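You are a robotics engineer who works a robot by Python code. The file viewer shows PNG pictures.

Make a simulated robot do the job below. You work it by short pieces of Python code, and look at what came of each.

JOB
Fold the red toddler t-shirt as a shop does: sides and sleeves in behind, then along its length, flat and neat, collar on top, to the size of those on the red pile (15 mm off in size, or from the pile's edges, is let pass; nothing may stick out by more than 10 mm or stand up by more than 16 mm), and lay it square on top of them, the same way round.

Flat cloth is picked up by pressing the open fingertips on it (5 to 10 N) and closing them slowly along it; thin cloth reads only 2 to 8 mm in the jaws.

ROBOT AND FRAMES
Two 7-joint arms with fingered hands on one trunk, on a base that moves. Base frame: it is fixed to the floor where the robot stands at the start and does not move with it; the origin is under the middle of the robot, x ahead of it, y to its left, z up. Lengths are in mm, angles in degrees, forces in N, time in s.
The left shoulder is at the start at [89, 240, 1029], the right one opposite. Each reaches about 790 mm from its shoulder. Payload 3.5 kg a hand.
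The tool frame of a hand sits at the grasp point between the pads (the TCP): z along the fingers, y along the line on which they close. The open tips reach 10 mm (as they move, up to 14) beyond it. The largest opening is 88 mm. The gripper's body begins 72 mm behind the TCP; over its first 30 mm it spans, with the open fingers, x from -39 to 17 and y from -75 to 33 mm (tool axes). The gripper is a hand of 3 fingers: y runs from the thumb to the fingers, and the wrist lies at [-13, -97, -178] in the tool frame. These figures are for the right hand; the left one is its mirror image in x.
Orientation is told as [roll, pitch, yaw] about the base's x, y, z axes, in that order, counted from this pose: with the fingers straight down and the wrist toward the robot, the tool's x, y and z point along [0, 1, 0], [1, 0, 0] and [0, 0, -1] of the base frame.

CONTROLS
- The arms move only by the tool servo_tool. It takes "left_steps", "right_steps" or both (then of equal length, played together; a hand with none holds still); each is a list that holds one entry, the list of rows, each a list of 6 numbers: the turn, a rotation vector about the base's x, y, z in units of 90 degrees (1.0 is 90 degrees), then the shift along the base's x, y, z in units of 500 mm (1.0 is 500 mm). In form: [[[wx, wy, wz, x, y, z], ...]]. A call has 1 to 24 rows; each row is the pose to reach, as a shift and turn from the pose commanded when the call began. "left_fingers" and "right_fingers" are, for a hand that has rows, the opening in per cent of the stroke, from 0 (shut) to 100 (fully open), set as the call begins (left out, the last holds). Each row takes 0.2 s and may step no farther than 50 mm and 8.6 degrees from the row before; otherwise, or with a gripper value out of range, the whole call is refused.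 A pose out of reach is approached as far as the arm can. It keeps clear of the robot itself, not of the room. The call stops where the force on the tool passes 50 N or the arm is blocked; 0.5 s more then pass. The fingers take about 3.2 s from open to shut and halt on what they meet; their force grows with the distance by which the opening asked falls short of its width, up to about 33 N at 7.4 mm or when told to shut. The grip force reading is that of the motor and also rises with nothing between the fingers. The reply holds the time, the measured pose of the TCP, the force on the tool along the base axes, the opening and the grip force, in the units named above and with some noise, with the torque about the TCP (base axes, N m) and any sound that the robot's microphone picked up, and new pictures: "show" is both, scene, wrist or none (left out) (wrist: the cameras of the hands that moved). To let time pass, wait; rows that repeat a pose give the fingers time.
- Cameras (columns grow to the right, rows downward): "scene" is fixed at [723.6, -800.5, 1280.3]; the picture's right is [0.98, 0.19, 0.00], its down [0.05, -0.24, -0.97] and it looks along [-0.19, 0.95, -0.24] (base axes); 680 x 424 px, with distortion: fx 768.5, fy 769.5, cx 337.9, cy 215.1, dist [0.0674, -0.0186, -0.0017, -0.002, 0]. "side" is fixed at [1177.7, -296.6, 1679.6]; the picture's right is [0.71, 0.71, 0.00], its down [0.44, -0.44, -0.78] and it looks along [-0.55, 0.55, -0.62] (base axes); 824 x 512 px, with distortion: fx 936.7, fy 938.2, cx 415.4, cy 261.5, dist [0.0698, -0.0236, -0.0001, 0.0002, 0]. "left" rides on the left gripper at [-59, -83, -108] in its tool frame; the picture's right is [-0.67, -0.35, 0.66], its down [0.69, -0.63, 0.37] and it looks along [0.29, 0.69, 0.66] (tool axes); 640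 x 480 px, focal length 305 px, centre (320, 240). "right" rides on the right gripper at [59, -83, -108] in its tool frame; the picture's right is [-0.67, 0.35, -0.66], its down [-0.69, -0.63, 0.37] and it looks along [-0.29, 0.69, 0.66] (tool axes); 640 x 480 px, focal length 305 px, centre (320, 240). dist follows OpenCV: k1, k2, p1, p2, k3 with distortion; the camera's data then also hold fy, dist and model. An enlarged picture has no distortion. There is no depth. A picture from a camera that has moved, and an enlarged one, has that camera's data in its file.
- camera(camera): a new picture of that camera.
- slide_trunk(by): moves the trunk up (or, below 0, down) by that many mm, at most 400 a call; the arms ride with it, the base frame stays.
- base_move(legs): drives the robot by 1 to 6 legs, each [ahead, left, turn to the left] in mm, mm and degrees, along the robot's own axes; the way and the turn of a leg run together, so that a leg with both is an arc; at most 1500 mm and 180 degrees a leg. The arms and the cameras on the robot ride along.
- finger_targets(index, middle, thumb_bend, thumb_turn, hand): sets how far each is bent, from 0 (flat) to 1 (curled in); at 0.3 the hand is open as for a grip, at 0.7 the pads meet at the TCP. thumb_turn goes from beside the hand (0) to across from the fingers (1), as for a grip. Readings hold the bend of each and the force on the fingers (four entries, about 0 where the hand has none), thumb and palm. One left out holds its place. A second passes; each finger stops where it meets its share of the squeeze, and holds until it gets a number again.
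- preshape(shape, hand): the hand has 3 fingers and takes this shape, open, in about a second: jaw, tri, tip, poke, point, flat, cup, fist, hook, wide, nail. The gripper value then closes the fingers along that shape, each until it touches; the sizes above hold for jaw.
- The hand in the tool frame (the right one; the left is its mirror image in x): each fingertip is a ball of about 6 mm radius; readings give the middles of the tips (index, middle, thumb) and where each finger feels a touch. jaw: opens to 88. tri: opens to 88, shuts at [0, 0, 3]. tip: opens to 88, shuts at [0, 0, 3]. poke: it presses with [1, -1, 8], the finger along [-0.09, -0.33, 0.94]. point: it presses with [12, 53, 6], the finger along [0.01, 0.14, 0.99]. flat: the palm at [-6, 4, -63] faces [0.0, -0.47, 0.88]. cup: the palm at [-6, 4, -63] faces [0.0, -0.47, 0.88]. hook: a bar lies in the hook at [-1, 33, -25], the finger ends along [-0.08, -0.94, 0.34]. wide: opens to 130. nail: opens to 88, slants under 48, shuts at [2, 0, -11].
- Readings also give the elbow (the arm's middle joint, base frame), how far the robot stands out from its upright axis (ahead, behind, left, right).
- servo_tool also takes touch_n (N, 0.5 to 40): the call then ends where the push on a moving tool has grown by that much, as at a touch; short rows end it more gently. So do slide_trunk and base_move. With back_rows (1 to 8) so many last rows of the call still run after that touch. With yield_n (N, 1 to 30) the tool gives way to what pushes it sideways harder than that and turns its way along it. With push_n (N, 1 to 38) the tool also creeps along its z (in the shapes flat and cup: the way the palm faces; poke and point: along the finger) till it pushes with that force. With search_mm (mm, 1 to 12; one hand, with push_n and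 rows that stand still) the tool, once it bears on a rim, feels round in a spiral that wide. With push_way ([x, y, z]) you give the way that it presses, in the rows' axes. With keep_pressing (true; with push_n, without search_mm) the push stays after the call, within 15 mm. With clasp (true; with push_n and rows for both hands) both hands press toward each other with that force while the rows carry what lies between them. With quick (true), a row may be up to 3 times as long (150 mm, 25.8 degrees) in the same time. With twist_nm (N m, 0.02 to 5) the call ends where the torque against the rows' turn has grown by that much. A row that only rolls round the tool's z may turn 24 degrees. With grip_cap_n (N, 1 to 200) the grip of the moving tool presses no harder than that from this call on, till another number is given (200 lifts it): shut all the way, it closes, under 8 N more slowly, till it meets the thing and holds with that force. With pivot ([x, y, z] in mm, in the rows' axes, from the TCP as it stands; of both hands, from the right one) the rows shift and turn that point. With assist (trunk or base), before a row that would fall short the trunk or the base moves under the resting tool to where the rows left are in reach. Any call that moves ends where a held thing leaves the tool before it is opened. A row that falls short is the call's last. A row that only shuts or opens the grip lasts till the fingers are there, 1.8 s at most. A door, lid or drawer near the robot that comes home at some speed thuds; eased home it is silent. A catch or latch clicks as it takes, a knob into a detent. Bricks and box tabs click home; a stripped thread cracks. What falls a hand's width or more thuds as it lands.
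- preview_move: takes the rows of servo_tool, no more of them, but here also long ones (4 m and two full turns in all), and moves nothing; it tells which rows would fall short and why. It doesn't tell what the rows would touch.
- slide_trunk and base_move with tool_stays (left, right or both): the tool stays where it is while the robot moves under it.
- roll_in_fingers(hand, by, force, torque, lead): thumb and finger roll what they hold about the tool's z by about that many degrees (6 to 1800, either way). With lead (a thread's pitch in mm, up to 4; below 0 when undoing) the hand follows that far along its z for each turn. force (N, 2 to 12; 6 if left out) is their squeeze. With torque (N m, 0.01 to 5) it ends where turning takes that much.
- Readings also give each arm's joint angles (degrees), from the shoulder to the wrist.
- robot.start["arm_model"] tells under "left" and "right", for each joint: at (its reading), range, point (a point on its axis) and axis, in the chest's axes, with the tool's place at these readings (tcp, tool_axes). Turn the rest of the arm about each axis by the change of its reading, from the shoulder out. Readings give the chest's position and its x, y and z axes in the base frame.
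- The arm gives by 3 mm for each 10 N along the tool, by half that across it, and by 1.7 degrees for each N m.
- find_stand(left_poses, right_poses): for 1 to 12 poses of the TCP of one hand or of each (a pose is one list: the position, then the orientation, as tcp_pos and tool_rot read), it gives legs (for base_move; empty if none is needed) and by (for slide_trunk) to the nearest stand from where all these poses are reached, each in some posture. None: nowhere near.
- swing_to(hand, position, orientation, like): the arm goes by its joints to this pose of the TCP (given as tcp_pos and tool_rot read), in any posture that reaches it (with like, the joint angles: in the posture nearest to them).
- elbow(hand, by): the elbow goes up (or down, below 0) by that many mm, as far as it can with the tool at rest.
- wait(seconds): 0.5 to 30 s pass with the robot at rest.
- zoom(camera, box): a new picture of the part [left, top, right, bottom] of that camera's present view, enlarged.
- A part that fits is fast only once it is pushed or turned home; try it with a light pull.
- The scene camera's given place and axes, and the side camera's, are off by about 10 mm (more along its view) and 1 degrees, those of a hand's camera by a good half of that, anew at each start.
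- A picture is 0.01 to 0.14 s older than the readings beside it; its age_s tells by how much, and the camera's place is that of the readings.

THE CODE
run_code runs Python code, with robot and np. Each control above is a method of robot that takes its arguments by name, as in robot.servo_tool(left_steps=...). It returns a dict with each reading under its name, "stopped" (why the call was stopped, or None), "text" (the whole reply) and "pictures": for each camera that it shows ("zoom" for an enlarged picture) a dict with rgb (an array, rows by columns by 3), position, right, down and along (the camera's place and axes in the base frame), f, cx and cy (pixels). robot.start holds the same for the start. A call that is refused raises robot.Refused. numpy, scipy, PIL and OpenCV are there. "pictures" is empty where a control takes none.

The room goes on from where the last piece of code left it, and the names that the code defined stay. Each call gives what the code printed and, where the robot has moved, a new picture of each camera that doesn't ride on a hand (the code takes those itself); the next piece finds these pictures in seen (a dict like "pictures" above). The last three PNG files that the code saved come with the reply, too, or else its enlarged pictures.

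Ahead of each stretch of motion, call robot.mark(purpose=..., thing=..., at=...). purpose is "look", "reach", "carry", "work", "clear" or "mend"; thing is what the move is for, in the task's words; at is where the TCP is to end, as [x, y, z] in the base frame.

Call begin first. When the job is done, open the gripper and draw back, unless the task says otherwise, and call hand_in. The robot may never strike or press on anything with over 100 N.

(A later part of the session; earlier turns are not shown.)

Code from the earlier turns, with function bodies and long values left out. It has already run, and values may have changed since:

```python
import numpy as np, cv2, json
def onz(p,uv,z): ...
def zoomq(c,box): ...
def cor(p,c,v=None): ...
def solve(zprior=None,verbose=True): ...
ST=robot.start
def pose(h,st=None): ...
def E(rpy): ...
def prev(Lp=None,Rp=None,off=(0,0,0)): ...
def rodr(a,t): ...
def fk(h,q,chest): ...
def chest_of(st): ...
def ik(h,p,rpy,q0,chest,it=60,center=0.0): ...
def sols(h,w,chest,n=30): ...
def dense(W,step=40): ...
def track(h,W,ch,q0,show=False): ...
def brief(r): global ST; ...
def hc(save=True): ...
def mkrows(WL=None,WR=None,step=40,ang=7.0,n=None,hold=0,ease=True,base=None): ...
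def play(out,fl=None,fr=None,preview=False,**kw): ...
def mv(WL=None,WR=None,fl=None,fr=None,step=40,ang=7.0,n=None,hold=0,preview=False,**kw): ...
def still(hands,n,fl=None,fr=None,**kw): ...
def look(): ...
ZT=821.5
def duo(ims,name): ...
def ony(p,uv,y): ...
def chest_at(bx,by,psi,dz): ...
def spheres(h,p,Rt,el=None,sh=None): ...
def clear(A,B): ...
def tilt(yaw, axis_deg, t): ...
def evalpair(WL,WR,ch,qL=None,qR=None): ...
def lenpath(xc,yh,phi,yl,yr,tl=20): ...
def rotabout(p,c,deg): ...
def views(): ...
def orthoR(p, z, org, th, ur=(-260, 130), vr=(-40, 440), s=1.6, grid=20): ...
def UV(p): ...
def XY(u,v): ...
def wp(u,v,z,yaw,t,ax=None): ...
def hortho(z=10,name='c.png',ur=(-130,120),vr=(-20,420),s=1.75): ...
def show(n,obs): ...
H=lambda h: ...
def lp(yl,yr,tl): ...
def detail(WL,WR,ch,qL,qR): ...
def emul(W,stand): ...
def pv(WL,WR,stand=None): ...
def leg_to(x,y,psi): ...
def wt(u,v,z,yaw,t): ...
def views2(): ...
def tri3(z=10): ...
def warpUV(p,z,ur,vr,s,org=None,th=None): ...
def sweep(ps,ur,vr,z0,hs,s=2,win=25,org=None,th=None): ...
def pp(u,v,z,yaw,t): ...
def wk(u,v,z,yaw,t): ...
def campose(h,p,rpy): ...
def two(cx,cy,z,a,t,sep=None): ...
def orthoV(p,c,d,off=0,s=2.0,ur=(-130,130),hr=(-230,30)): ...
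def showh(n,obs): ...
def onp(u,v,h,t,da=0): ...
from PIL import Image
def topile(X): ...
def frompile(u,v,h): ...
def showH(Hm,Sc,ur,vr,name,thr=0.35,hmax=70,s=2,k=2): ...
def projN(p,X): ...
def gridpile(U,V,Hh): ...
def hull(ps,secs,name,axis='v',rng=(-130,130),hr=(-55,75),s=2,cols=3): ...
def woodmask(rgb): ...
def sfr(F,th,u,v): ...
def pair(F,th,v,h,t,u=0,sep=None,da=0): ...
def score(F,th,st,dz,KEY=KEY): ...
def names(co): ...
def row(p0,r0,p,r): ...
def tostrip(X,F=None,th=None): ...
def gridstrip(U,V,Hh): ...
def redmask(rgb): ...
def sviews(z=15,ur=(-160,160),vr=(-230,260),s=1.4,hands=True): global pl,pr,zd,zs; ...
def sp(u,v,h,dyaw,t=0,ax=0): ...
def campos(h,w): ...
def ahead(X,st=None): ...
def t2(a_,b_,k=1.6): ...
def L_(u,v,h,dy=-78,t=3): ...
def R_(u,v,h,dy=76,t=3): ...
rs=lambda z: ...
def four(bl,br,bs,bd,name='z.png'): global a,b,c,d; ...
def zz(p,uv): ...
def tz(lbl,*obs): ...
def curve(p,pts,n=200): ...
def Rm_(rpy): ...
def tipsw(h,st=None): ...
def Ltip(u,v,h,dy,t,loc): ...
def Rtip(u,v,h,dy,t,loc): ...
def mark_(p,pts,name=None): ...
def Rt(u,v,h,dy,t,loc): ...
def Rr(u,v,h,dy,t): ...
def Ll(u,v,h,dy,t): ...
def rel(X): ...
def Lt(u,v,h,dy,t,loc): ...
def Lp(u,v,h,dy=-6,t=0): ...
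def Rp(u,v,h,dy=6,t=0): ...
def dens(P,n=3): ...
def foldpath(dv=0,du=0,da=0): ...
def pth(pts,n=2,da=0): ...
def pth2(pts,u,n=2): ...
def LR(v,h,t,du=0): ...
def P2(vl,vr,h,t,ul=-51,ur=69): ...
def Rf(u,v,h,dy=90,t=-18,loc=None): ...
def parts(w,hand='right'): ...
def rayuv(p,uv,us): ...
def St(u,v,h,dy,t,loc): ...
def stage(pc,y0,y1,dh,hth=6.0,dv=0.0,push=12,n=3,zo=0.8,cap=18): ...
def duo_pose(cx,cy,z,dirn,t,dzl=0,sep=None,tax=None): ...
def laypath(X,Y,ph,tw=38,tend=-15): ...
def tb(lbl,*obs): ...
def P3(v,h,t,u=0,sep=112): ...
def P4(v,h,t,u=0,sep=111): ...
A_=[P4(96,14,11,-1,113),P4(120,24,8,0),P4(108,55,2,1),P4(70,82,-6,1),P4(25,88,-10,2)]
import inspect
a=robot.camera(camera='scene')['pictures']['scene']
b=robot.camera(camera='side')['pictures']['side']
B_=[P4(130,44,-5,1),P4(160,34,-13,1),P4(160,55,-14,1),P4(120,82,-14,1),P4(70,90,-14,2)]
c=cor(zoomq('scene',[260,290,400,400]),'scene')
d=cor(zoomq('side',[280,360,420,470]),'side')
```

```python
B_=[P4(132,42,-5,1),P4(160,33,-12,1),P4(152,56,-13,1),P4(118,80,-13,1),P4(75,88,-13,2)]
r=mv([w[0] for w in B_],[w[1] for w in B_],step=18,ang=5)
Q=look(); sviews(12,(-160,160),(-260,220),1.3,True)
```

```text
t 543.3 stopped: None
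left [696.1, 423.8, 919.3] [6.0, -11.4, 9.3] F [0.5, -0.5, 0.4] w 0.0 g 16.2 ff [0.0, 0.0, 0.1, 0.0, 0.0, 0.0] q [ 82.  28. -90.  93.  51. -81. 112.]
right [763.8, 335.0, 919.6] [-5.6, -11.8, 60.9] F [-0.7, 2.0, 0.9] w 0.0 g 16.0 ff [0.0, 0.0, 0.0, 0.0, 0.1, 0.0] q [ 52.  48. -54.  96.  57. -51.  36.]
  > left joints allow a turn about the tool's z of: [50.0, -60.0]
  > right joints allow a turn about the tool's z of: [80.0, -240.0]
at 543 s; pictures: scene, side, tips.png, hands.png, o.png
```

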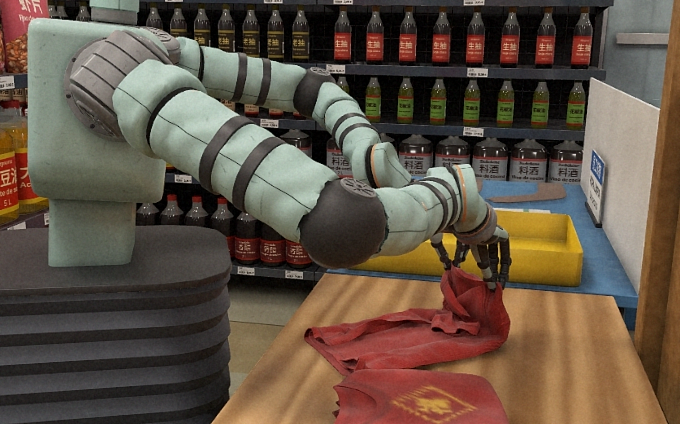

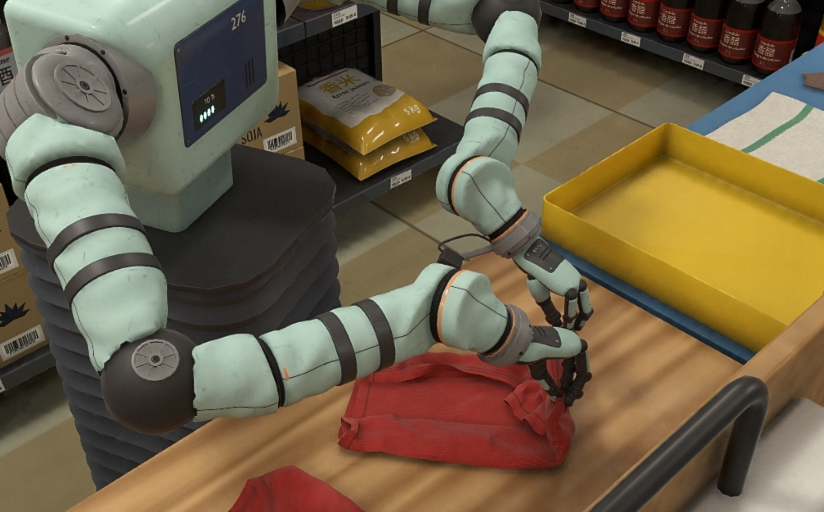

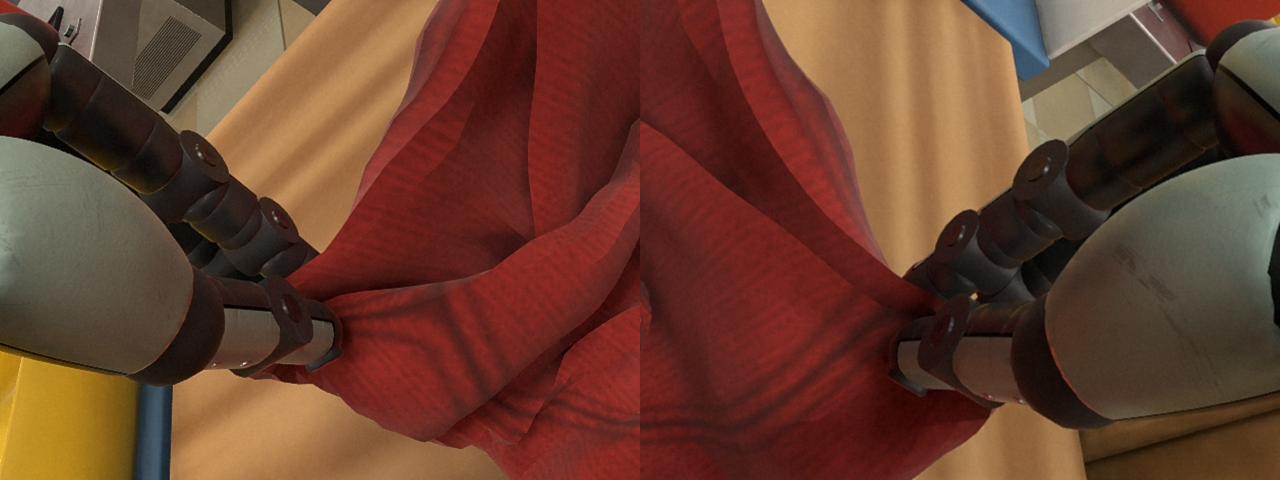

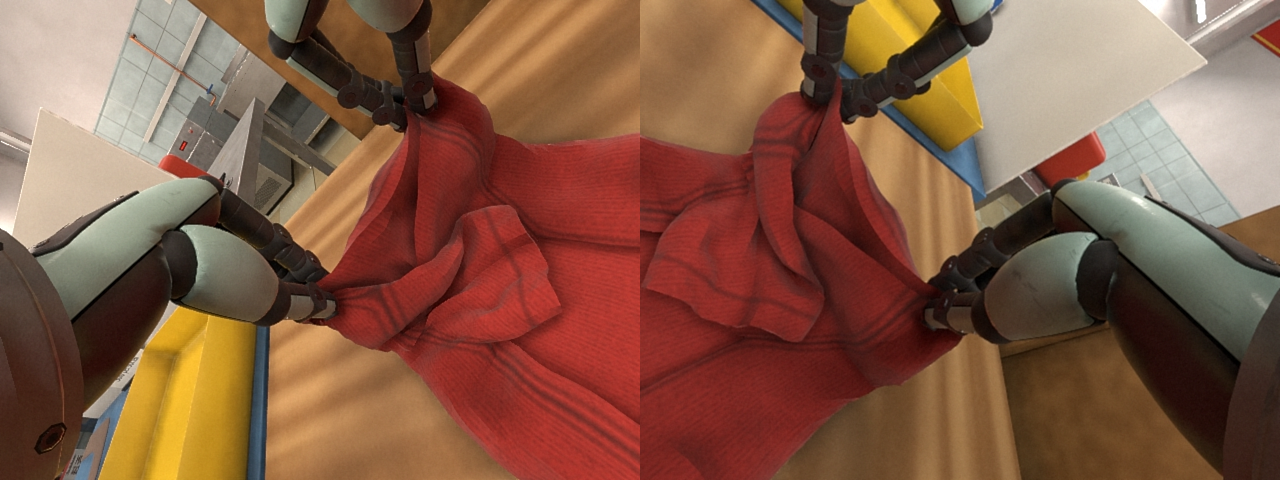

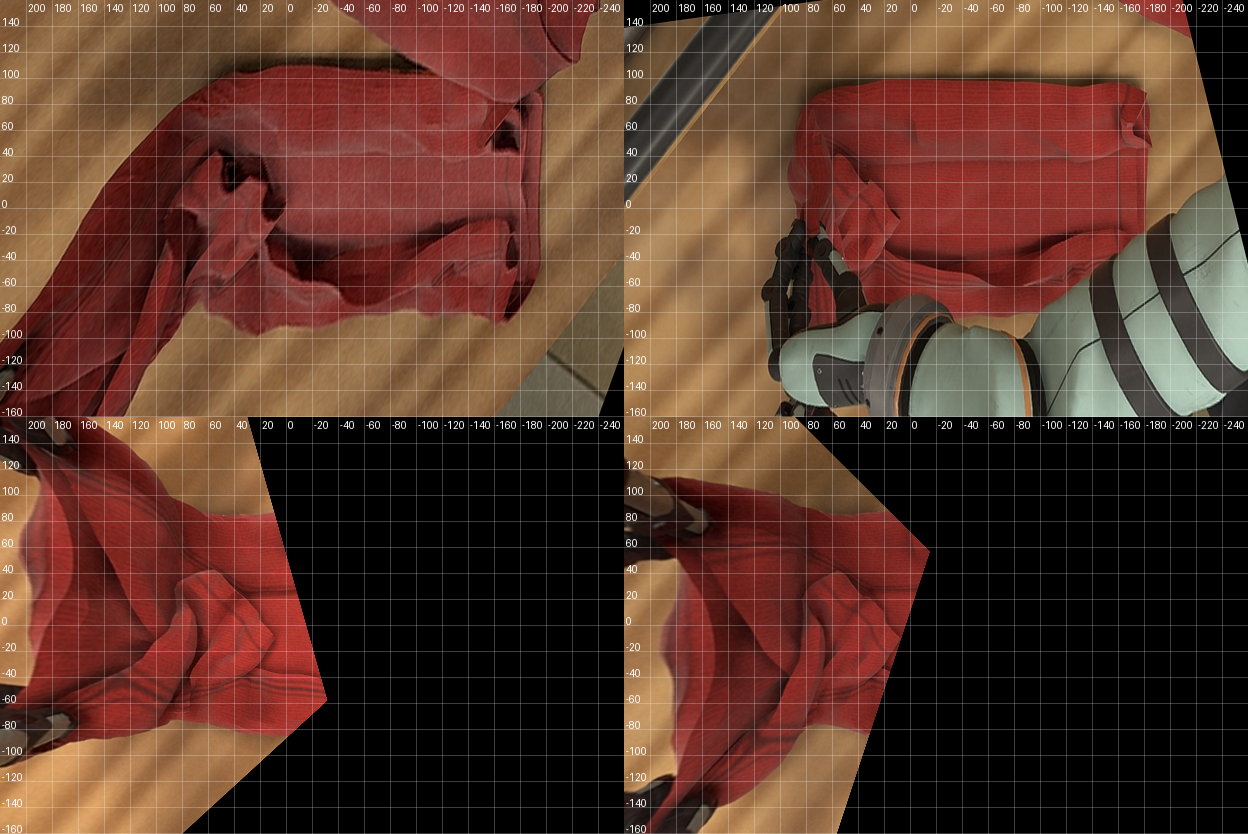

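```python
W=[P4(-80,80,-14,3),P4(-125,55,-18,3),P4(-150,14,-22,3),P4(-175,0,-10,3),P4(-175,0,-25,3),P4(-150,80,-15,3),P4(-90,170,-5,3),P4(-60,245,0,3)]
for dback in (90,110,130,150,170):
    x=189.7-dback*np.cos(np.radians(37)); y=233.9-dback*np.sin(np.radians(37))
    print(dback,round(x),round(y),evalpair([w[0] for w in W],[w[1] for w in W],chest_at(x,y,22.2,181),ST['left_joint angles'],ST['right_joint angles']))
x=189.7-140*np.cos(np.radians(37)); y=233.9-140*np.sin(np.radians(37))
detail([w[0] for w in W],[w[1] for w in W],chest_at(x,y,22.2,181),ST['left_joint angles'],ST['right_joint angles'])
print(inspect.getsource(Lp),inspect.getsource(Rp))
print(robot.start['arm_model']['left']['joints'] if 'joints' in robot.start['arm_model']['left'] else robot.start['arm_model']['left'])
```

```text
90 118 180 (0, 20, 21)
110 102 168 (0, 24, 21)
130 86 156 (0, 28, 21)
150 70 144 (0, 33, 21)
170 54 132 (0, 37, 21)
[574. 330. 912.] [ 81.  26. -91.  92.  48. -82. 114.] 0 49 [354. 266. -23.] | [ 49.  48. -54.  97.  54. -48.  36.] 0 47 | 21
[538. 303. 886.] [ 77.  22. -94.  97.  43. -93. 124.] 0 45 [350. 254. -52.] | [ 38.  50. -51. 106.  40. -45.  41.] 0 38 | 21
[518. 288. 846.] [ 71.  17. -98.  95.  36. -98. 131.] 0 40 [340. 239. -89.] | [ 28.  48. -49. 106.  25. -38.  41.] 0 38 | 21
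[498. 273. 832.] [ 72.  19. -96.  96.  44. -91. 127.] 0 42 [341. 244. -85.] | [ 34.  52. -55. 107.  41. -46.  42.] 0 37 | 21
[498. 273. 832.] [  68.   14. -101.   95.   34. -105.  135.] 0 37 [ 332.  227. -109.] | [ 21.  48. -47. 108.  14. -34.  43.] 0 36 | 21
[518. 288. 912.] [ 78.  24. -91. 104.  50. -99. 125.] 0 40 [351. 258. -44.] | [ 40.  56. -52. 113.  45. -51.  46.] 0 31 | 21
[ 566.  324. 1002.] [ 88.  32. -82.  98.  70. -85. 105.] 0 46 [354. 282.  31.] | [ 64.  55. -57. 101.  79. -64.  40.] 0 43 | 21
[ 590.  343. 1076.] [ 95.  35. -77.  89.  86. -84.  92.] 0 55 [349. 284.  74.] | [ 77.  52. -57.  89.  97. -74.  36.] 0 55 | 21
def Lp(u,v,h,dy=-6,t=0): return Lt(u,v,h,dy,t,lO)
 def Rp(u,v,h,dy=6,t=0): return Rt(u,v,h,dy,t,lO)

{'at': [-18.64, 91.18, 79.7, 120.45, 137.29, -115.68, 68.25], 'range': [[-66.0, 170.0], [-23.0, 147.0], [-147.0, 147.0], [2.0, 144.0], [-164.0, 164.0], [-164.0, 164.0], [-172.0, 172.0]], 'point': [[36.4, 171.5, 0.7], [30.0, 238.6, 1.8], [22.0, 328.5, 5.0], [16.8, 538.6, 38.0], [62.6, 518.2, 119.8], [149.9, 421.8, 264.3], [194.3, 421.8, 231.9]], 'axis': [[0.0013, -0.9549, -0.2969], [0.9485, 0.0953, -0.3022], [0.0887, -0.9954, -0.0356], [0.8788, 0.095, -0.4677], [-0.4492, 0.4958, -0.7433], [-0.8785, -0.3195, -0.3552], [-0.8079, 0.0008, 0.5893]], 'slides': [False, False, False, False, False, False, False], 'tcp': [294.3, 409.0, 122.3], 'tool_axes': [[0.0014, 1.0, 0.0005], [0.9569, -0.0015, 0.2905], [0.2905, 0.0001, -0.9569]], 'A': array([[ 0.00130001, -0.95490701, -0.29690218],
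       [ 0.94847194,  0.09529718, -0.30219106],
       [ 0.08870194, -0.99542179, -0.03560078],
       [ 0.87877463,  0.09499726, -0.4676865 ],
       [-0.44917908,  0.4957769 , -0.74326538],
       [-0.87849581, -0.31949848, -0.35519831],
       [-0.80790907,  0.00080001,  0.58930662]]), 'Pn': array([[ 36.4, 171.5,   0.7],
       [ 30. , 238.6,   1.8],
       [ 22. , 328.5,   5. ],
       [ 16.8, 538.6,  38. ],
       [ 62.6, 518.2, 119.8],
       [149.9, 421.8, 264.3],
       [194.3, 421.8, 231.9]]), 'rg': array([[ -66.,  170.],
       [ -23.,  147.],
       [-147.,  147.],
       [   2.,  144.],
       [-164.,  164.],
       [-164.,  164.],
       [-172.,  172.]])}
at 543 s; pictures: none, as the robot has not moved
```

```python
lg=leg_to(189.7-130*np.cos(np.radians(37))+1.5,233.9-130*np.sin(np.radians(37))-2,22.2); print(lg)
r=robot.base_move(legs=[lg]); brief(r); print(ST['robot x, y, heading'])
print(tostrip(pose('left')[0]),tostrip(pose('right')[0]))
Q=look(); sviews(12,(-160,160),(-260,140),1.5,True)
```

```text
[-125.05391621500166, -35.626450881500475, 0.0]
t 545.2 stopped: None
left [594.5, 343.3, 919.7] [6.0, -11.4, 9.3] F [0.7, -2.3, -0.4] w 0.0 g 15.5 ff [0.0, 0.0, 0.0, 0.1, 0.0, 0.2] q [ 82.  28. -90.  93.  51. -81. 112.]
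right [662.2, 254.3, 919.8] [-5.6, -11.8, 60.9] F [0.6, 1.1, 1.4] w 0.0 g 16.1 ff [0.1, 0.0, 0.0, 0.0, 0.0, 0.0] q [ 52.  48. -54.  96.  57. -51.  35.]
[88.8, 153.6, 22.2]
[-50.2 -55.7  98.2] [ 61.6 -55.2  98.3]
at 545 s; pictures: scene, side, tips.png, hands.png, o.png
```

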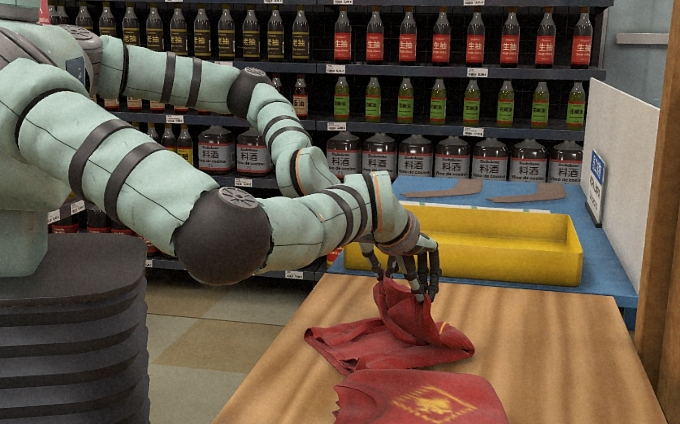

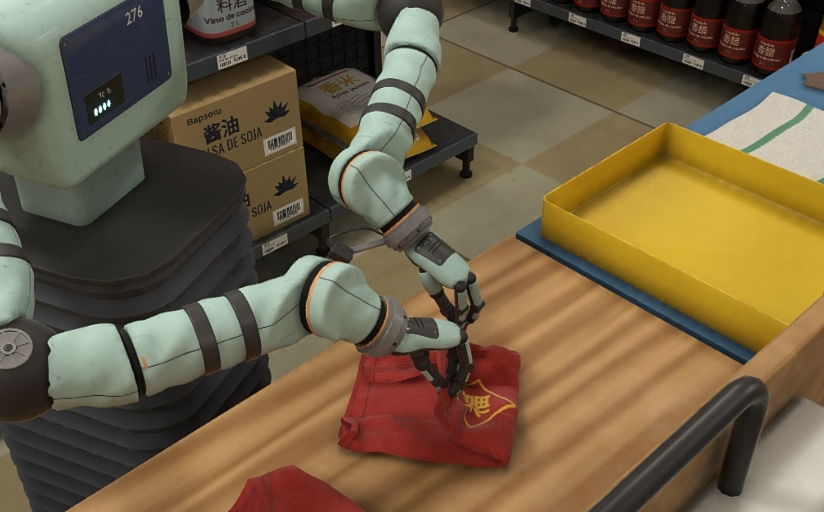

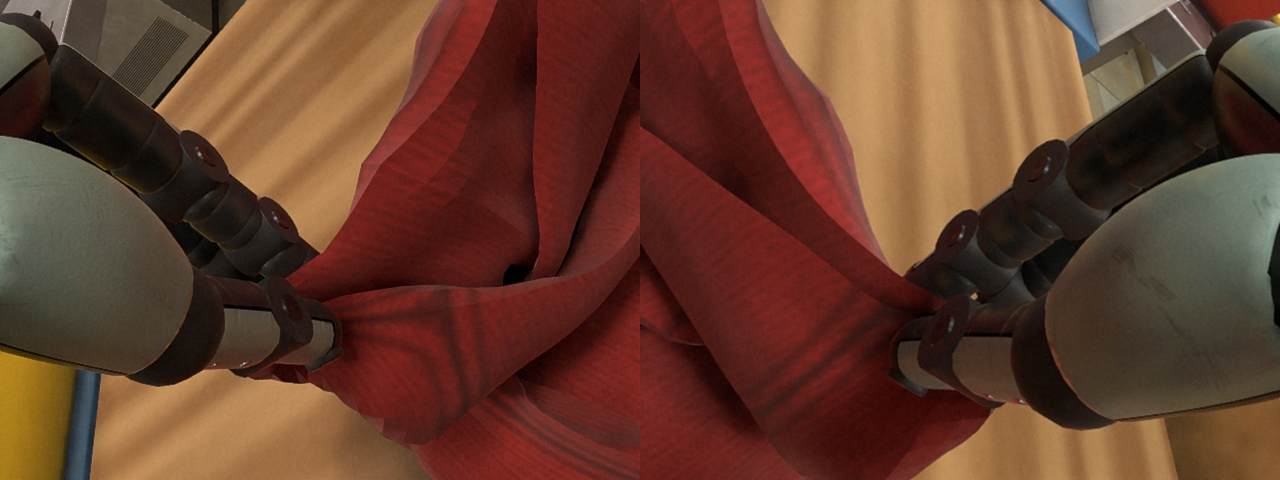

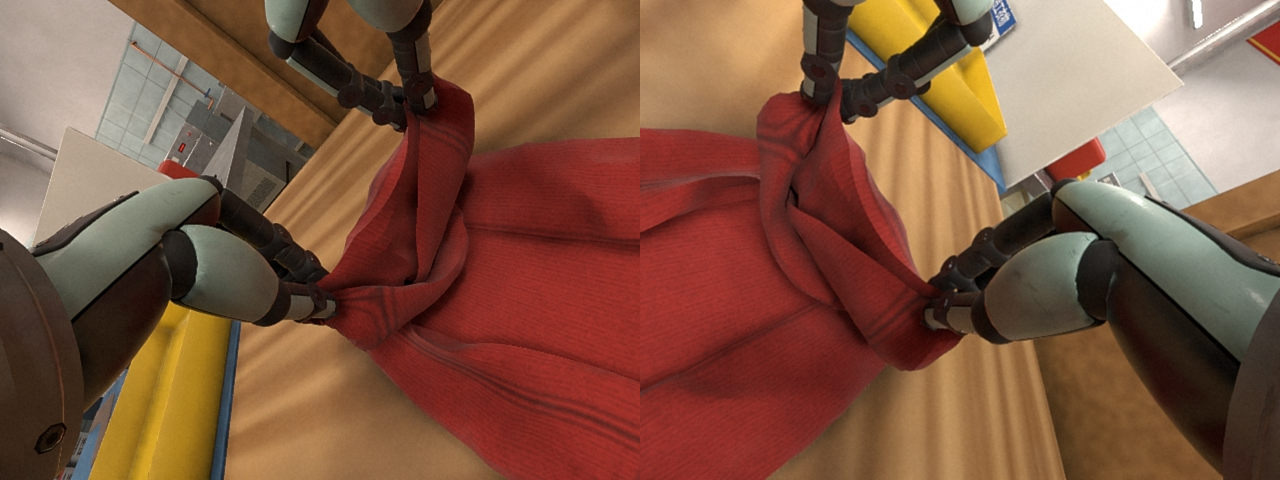

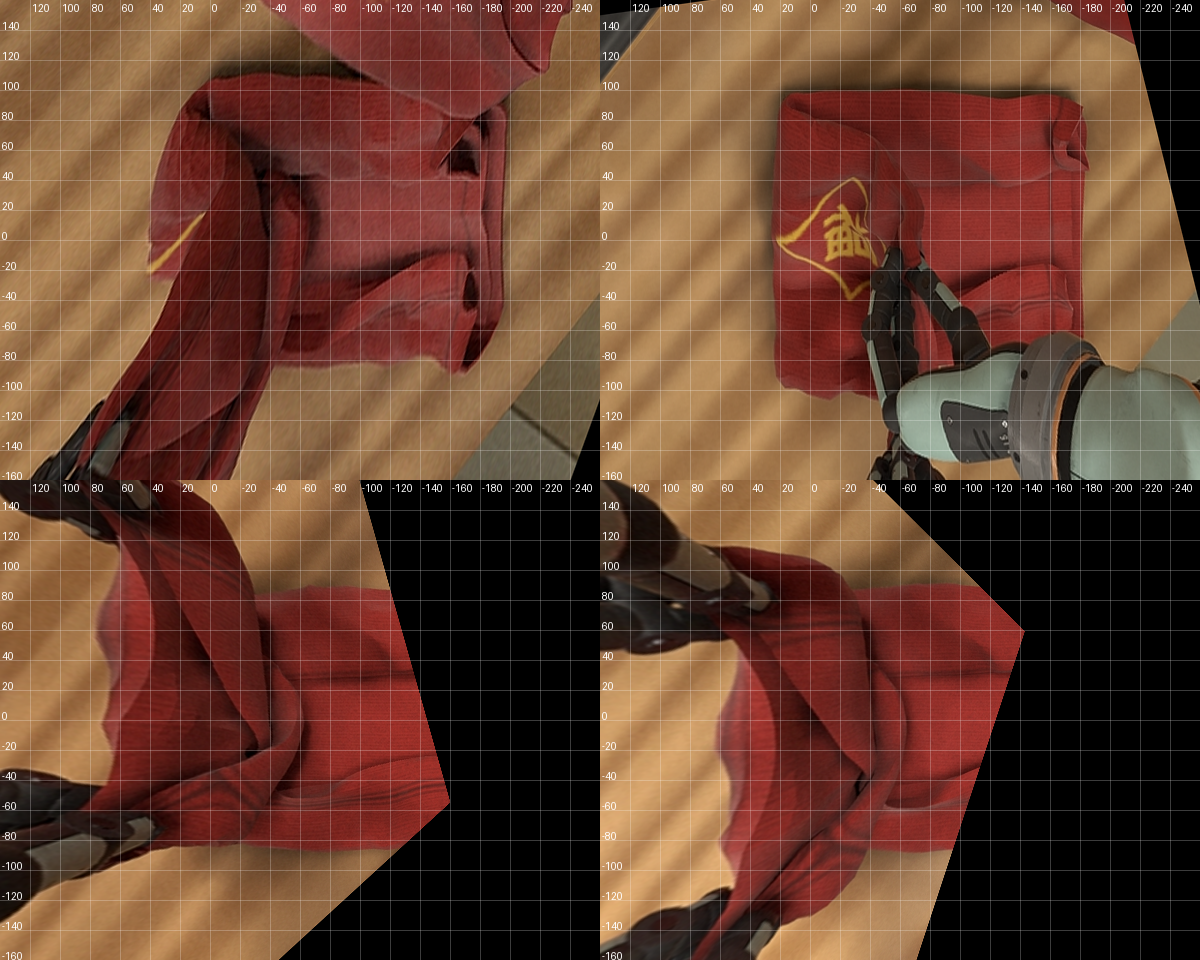

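```python
B_=[P4(-100,72,-16,3),P4(-138,42,-20,2)]
r=mv([w[0] for w in B_],[w[1] for w in B_],step=18,ang=5)
print(tostrip(pose('left')[0]),tostrip(pose('right')[0]))
Q=look(); sviews(12,(-160,160),(-260,100),1.6,True)
```

```text
t 547.4 stopped: None
left [527.5, 296.3, 873.5] [9.5, -17.7, 8.4] F [1.2, -0.2, 2.0] w 0.0 g 16.0 ff [0.1, 0.0, 0.1, 0.0, 0.1, 0.0] q [  74.   21.  -95.  102.   42. -102.  130.]
right [593.9, 208.0, 873.2] [-8.1, -18.1, 61.3] F [0.5, 0.2, 1.7] w 0.0 g 15.7 ff [0.1, 0.1, 0.1, 0.0, 0.1, 0.0] q [ 31.  51. -49. 112.  32. -46.  43.]
  > left joints allow a turn about the tool's z of: [140.0, -70.0]
  > right joints allow a turn about the tool's z of: [80.0, -30.0]
[ -53.  -137.5   52. ] [  57.5 -137.6   51.7]
at 548 s; pictures: scene, side, tips.png, hands.png, o.png
```

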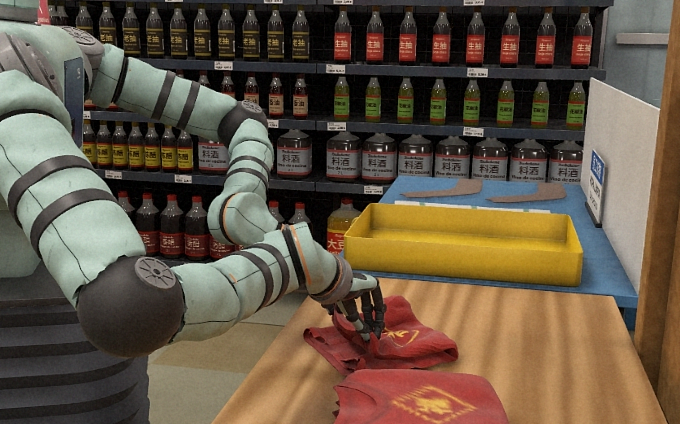

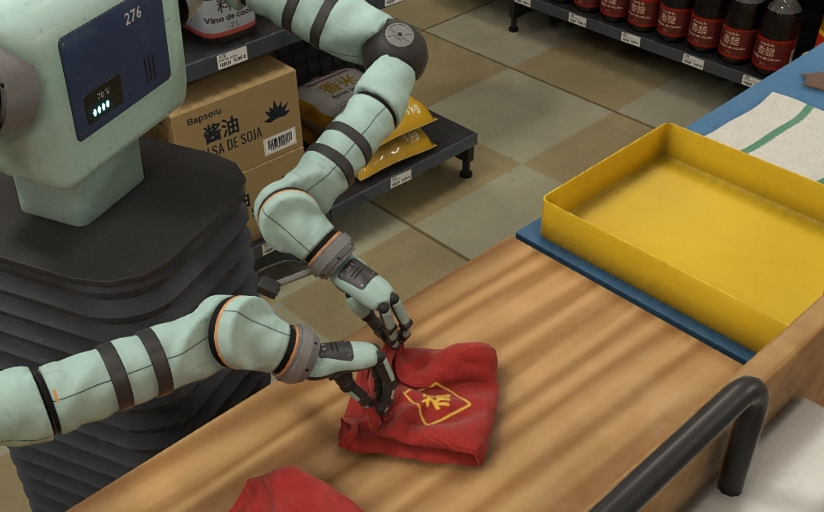

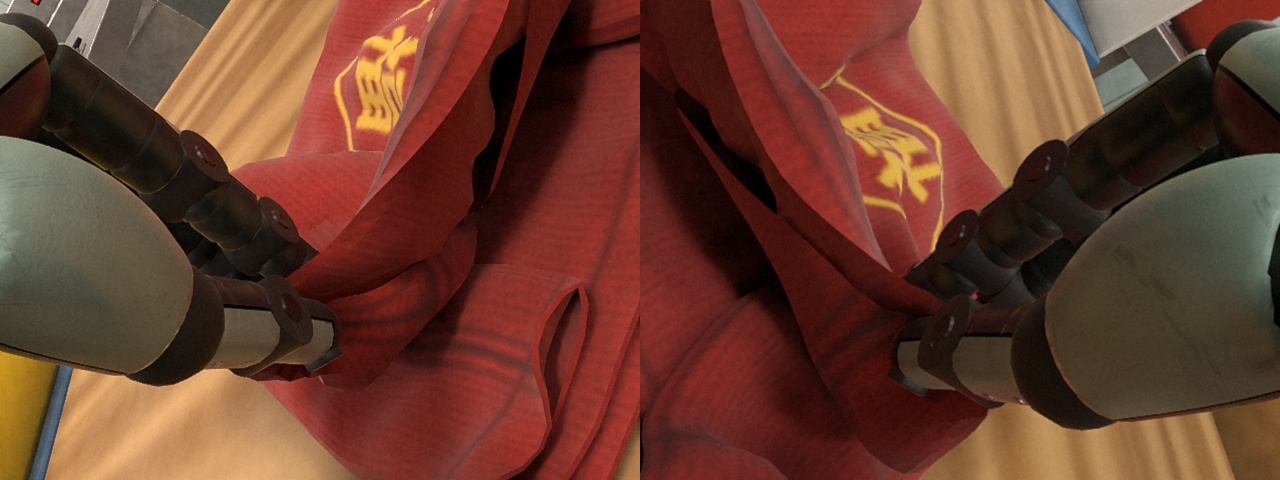

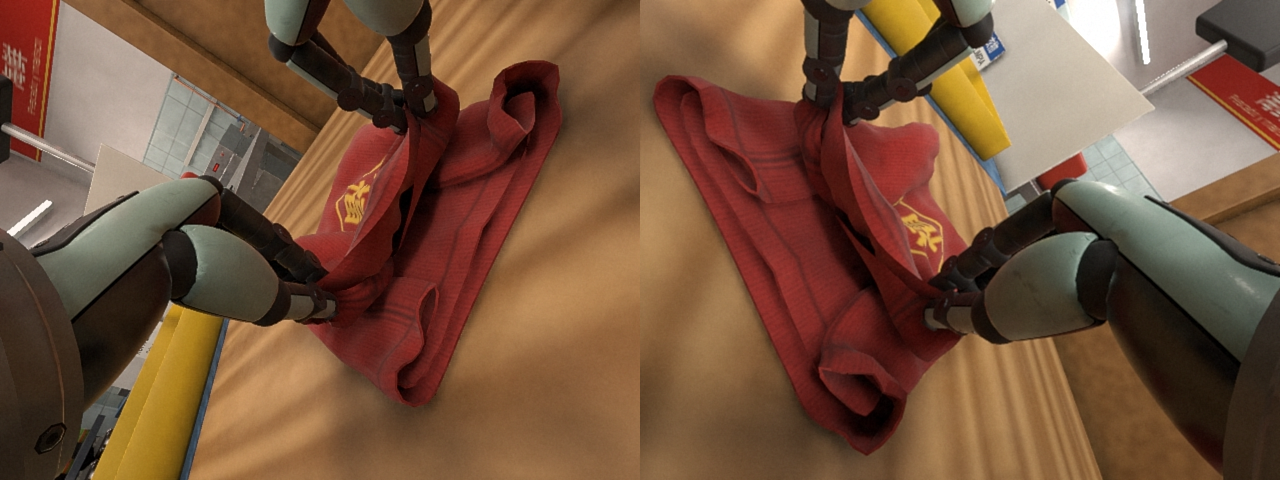

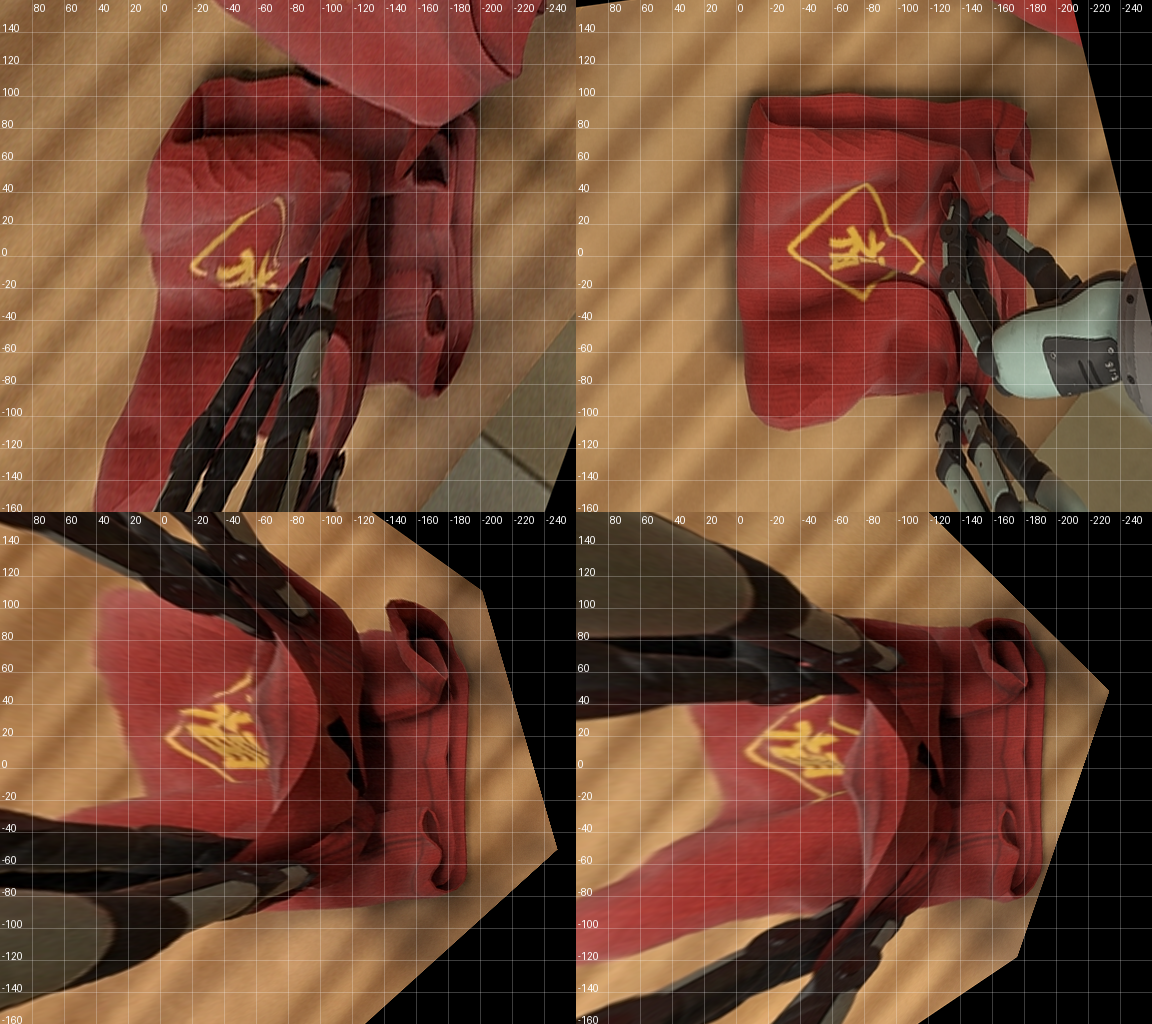

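```python
four([300,40,600,420],[0,60,330,460],[295,275,475,385],[325,325,515,480])
```

```text
at 548 s; pictures: z.png
```

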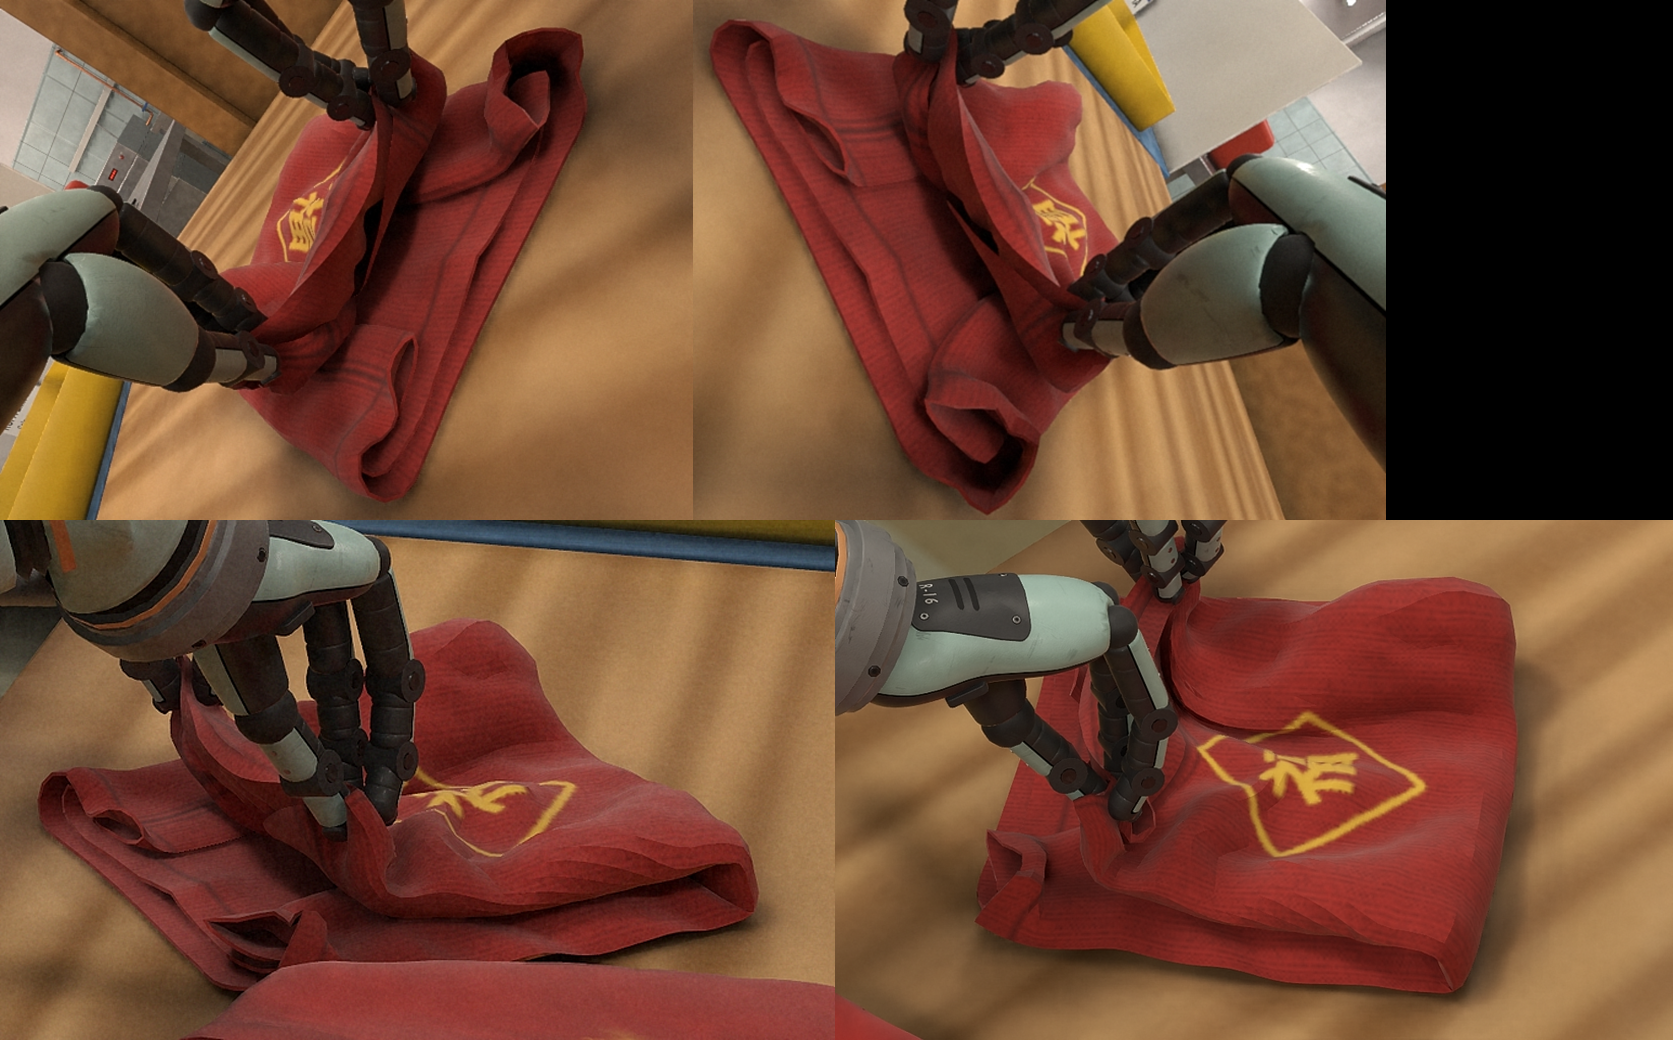

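```python
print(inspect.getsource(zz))
D=lambda x,y:(d,(x-835,y-520)); C_=lambda x,y:(c,(x,y-520)); Bq=lambda x,y:(b,(x-693,y)); Aq=lambda x,y:(a,(x,y))
tz('fold R bottom',C_(752,915),D(1455,992))
tz('fold R top',C_(742,860),D(1440,955))
tz('hump L',C_(490,620),D(1470,580),Bq(1065,82))
tz('print tip',C_(572,783),D(1424,786))
tz('print right',C_(500,855),D(1275,853))
tz('hem L corner',Aq(400,500),Bq(712,45))
tz('hem L top',Aq(370,492),Bq(740,20))
tz('L flap corner',Aq(412,335),Bq(845,175))
tz('hem R corner',Aq(582,35),Bq(990,514))
tz('hem R curl top',Aq(497,45),Bq(1000,385))
tz('hem R curl tip',Aq(535,130),Bq(925,400))
for uv in [(420,465),(480,335),(540,215),(582,125)]: print(tostrip(onz(*zz(a,uv),ZT+1)))
for uv in [(720,80),(800,240),(860,365),(915,465)]: print(tostrip(onz(*zz(b,(uv[0]-693,uv[1])),ZT+1)))
```

```text
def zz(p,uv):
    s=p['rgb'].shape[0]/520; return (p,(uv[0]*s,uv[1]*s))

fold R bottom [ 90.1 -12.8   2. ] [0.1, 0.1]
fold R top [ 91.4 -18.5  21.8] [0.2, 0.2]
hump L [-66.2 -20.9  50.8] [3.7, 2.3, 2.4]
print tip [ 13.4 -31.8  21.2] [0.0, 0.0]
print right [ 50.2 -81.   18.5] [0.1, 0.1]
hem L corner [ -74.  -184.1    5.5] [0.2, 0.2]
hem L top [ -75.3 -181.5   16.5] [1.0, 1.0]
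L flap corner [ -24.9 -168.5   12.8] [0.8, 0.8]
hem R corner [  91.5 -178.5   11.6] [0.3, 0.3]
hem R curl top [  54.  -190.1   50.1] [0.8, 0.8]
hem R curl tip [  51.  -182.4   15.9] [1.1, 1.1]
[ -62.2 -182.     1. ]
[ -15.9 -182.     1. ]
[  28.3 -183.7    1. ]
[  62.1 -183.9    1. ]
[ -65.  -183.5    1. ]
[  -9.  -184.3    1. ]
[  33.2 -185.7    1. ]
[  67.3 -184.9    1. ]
at 548 s; pictures: none, as the robot has not moved
```

```python
B_=[P4(-152,25,-21,5),P4(-167,14,-21,6)]
r=mv([w[0] for w in B_],[w[1] for w in B_],step=10,ang=5)
print(tostrip(pose('left')[0]),tostrip(pose('right')[0]))
Q=look(); four([270,40,570,420],[40,60,370,460],[295,275,475,385],[325,325,515,480])
```

```text
t 549.3 stopped: None
left [505.4, 276.3, 845.1] [9.6, -18.5, 8.4] F [1.2, -0.7, 1.2] w 0.0 g 16.5 ff [0.0, 0.0, 0.0, 0.0, 0.1, 0.0] q [  70.   17.  -98.  100.   39. -106.  134.]
right [573.3, 187.3, 846.1] [-8.4, -19.8, 61.5] F [0.6, 2.0, 2.2] w 0.0 g 15.9 ff [0.0, 0.0, 0.0, 0.0, 0.0, 0.0] q [ 23.  51. -47. 113.  23. -41.  43.]
  > left joints allow a turn about the tool's z of: [140.0, -60.0]
  > right joints allow a turn about the tool's z of: [80.0, -280.0]
[ -50.3 -167.2   23.6] [  61.6 -166.5   24.6]
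at 549 s; pictures: scene, side, tips.png, hands.png, z.png
```

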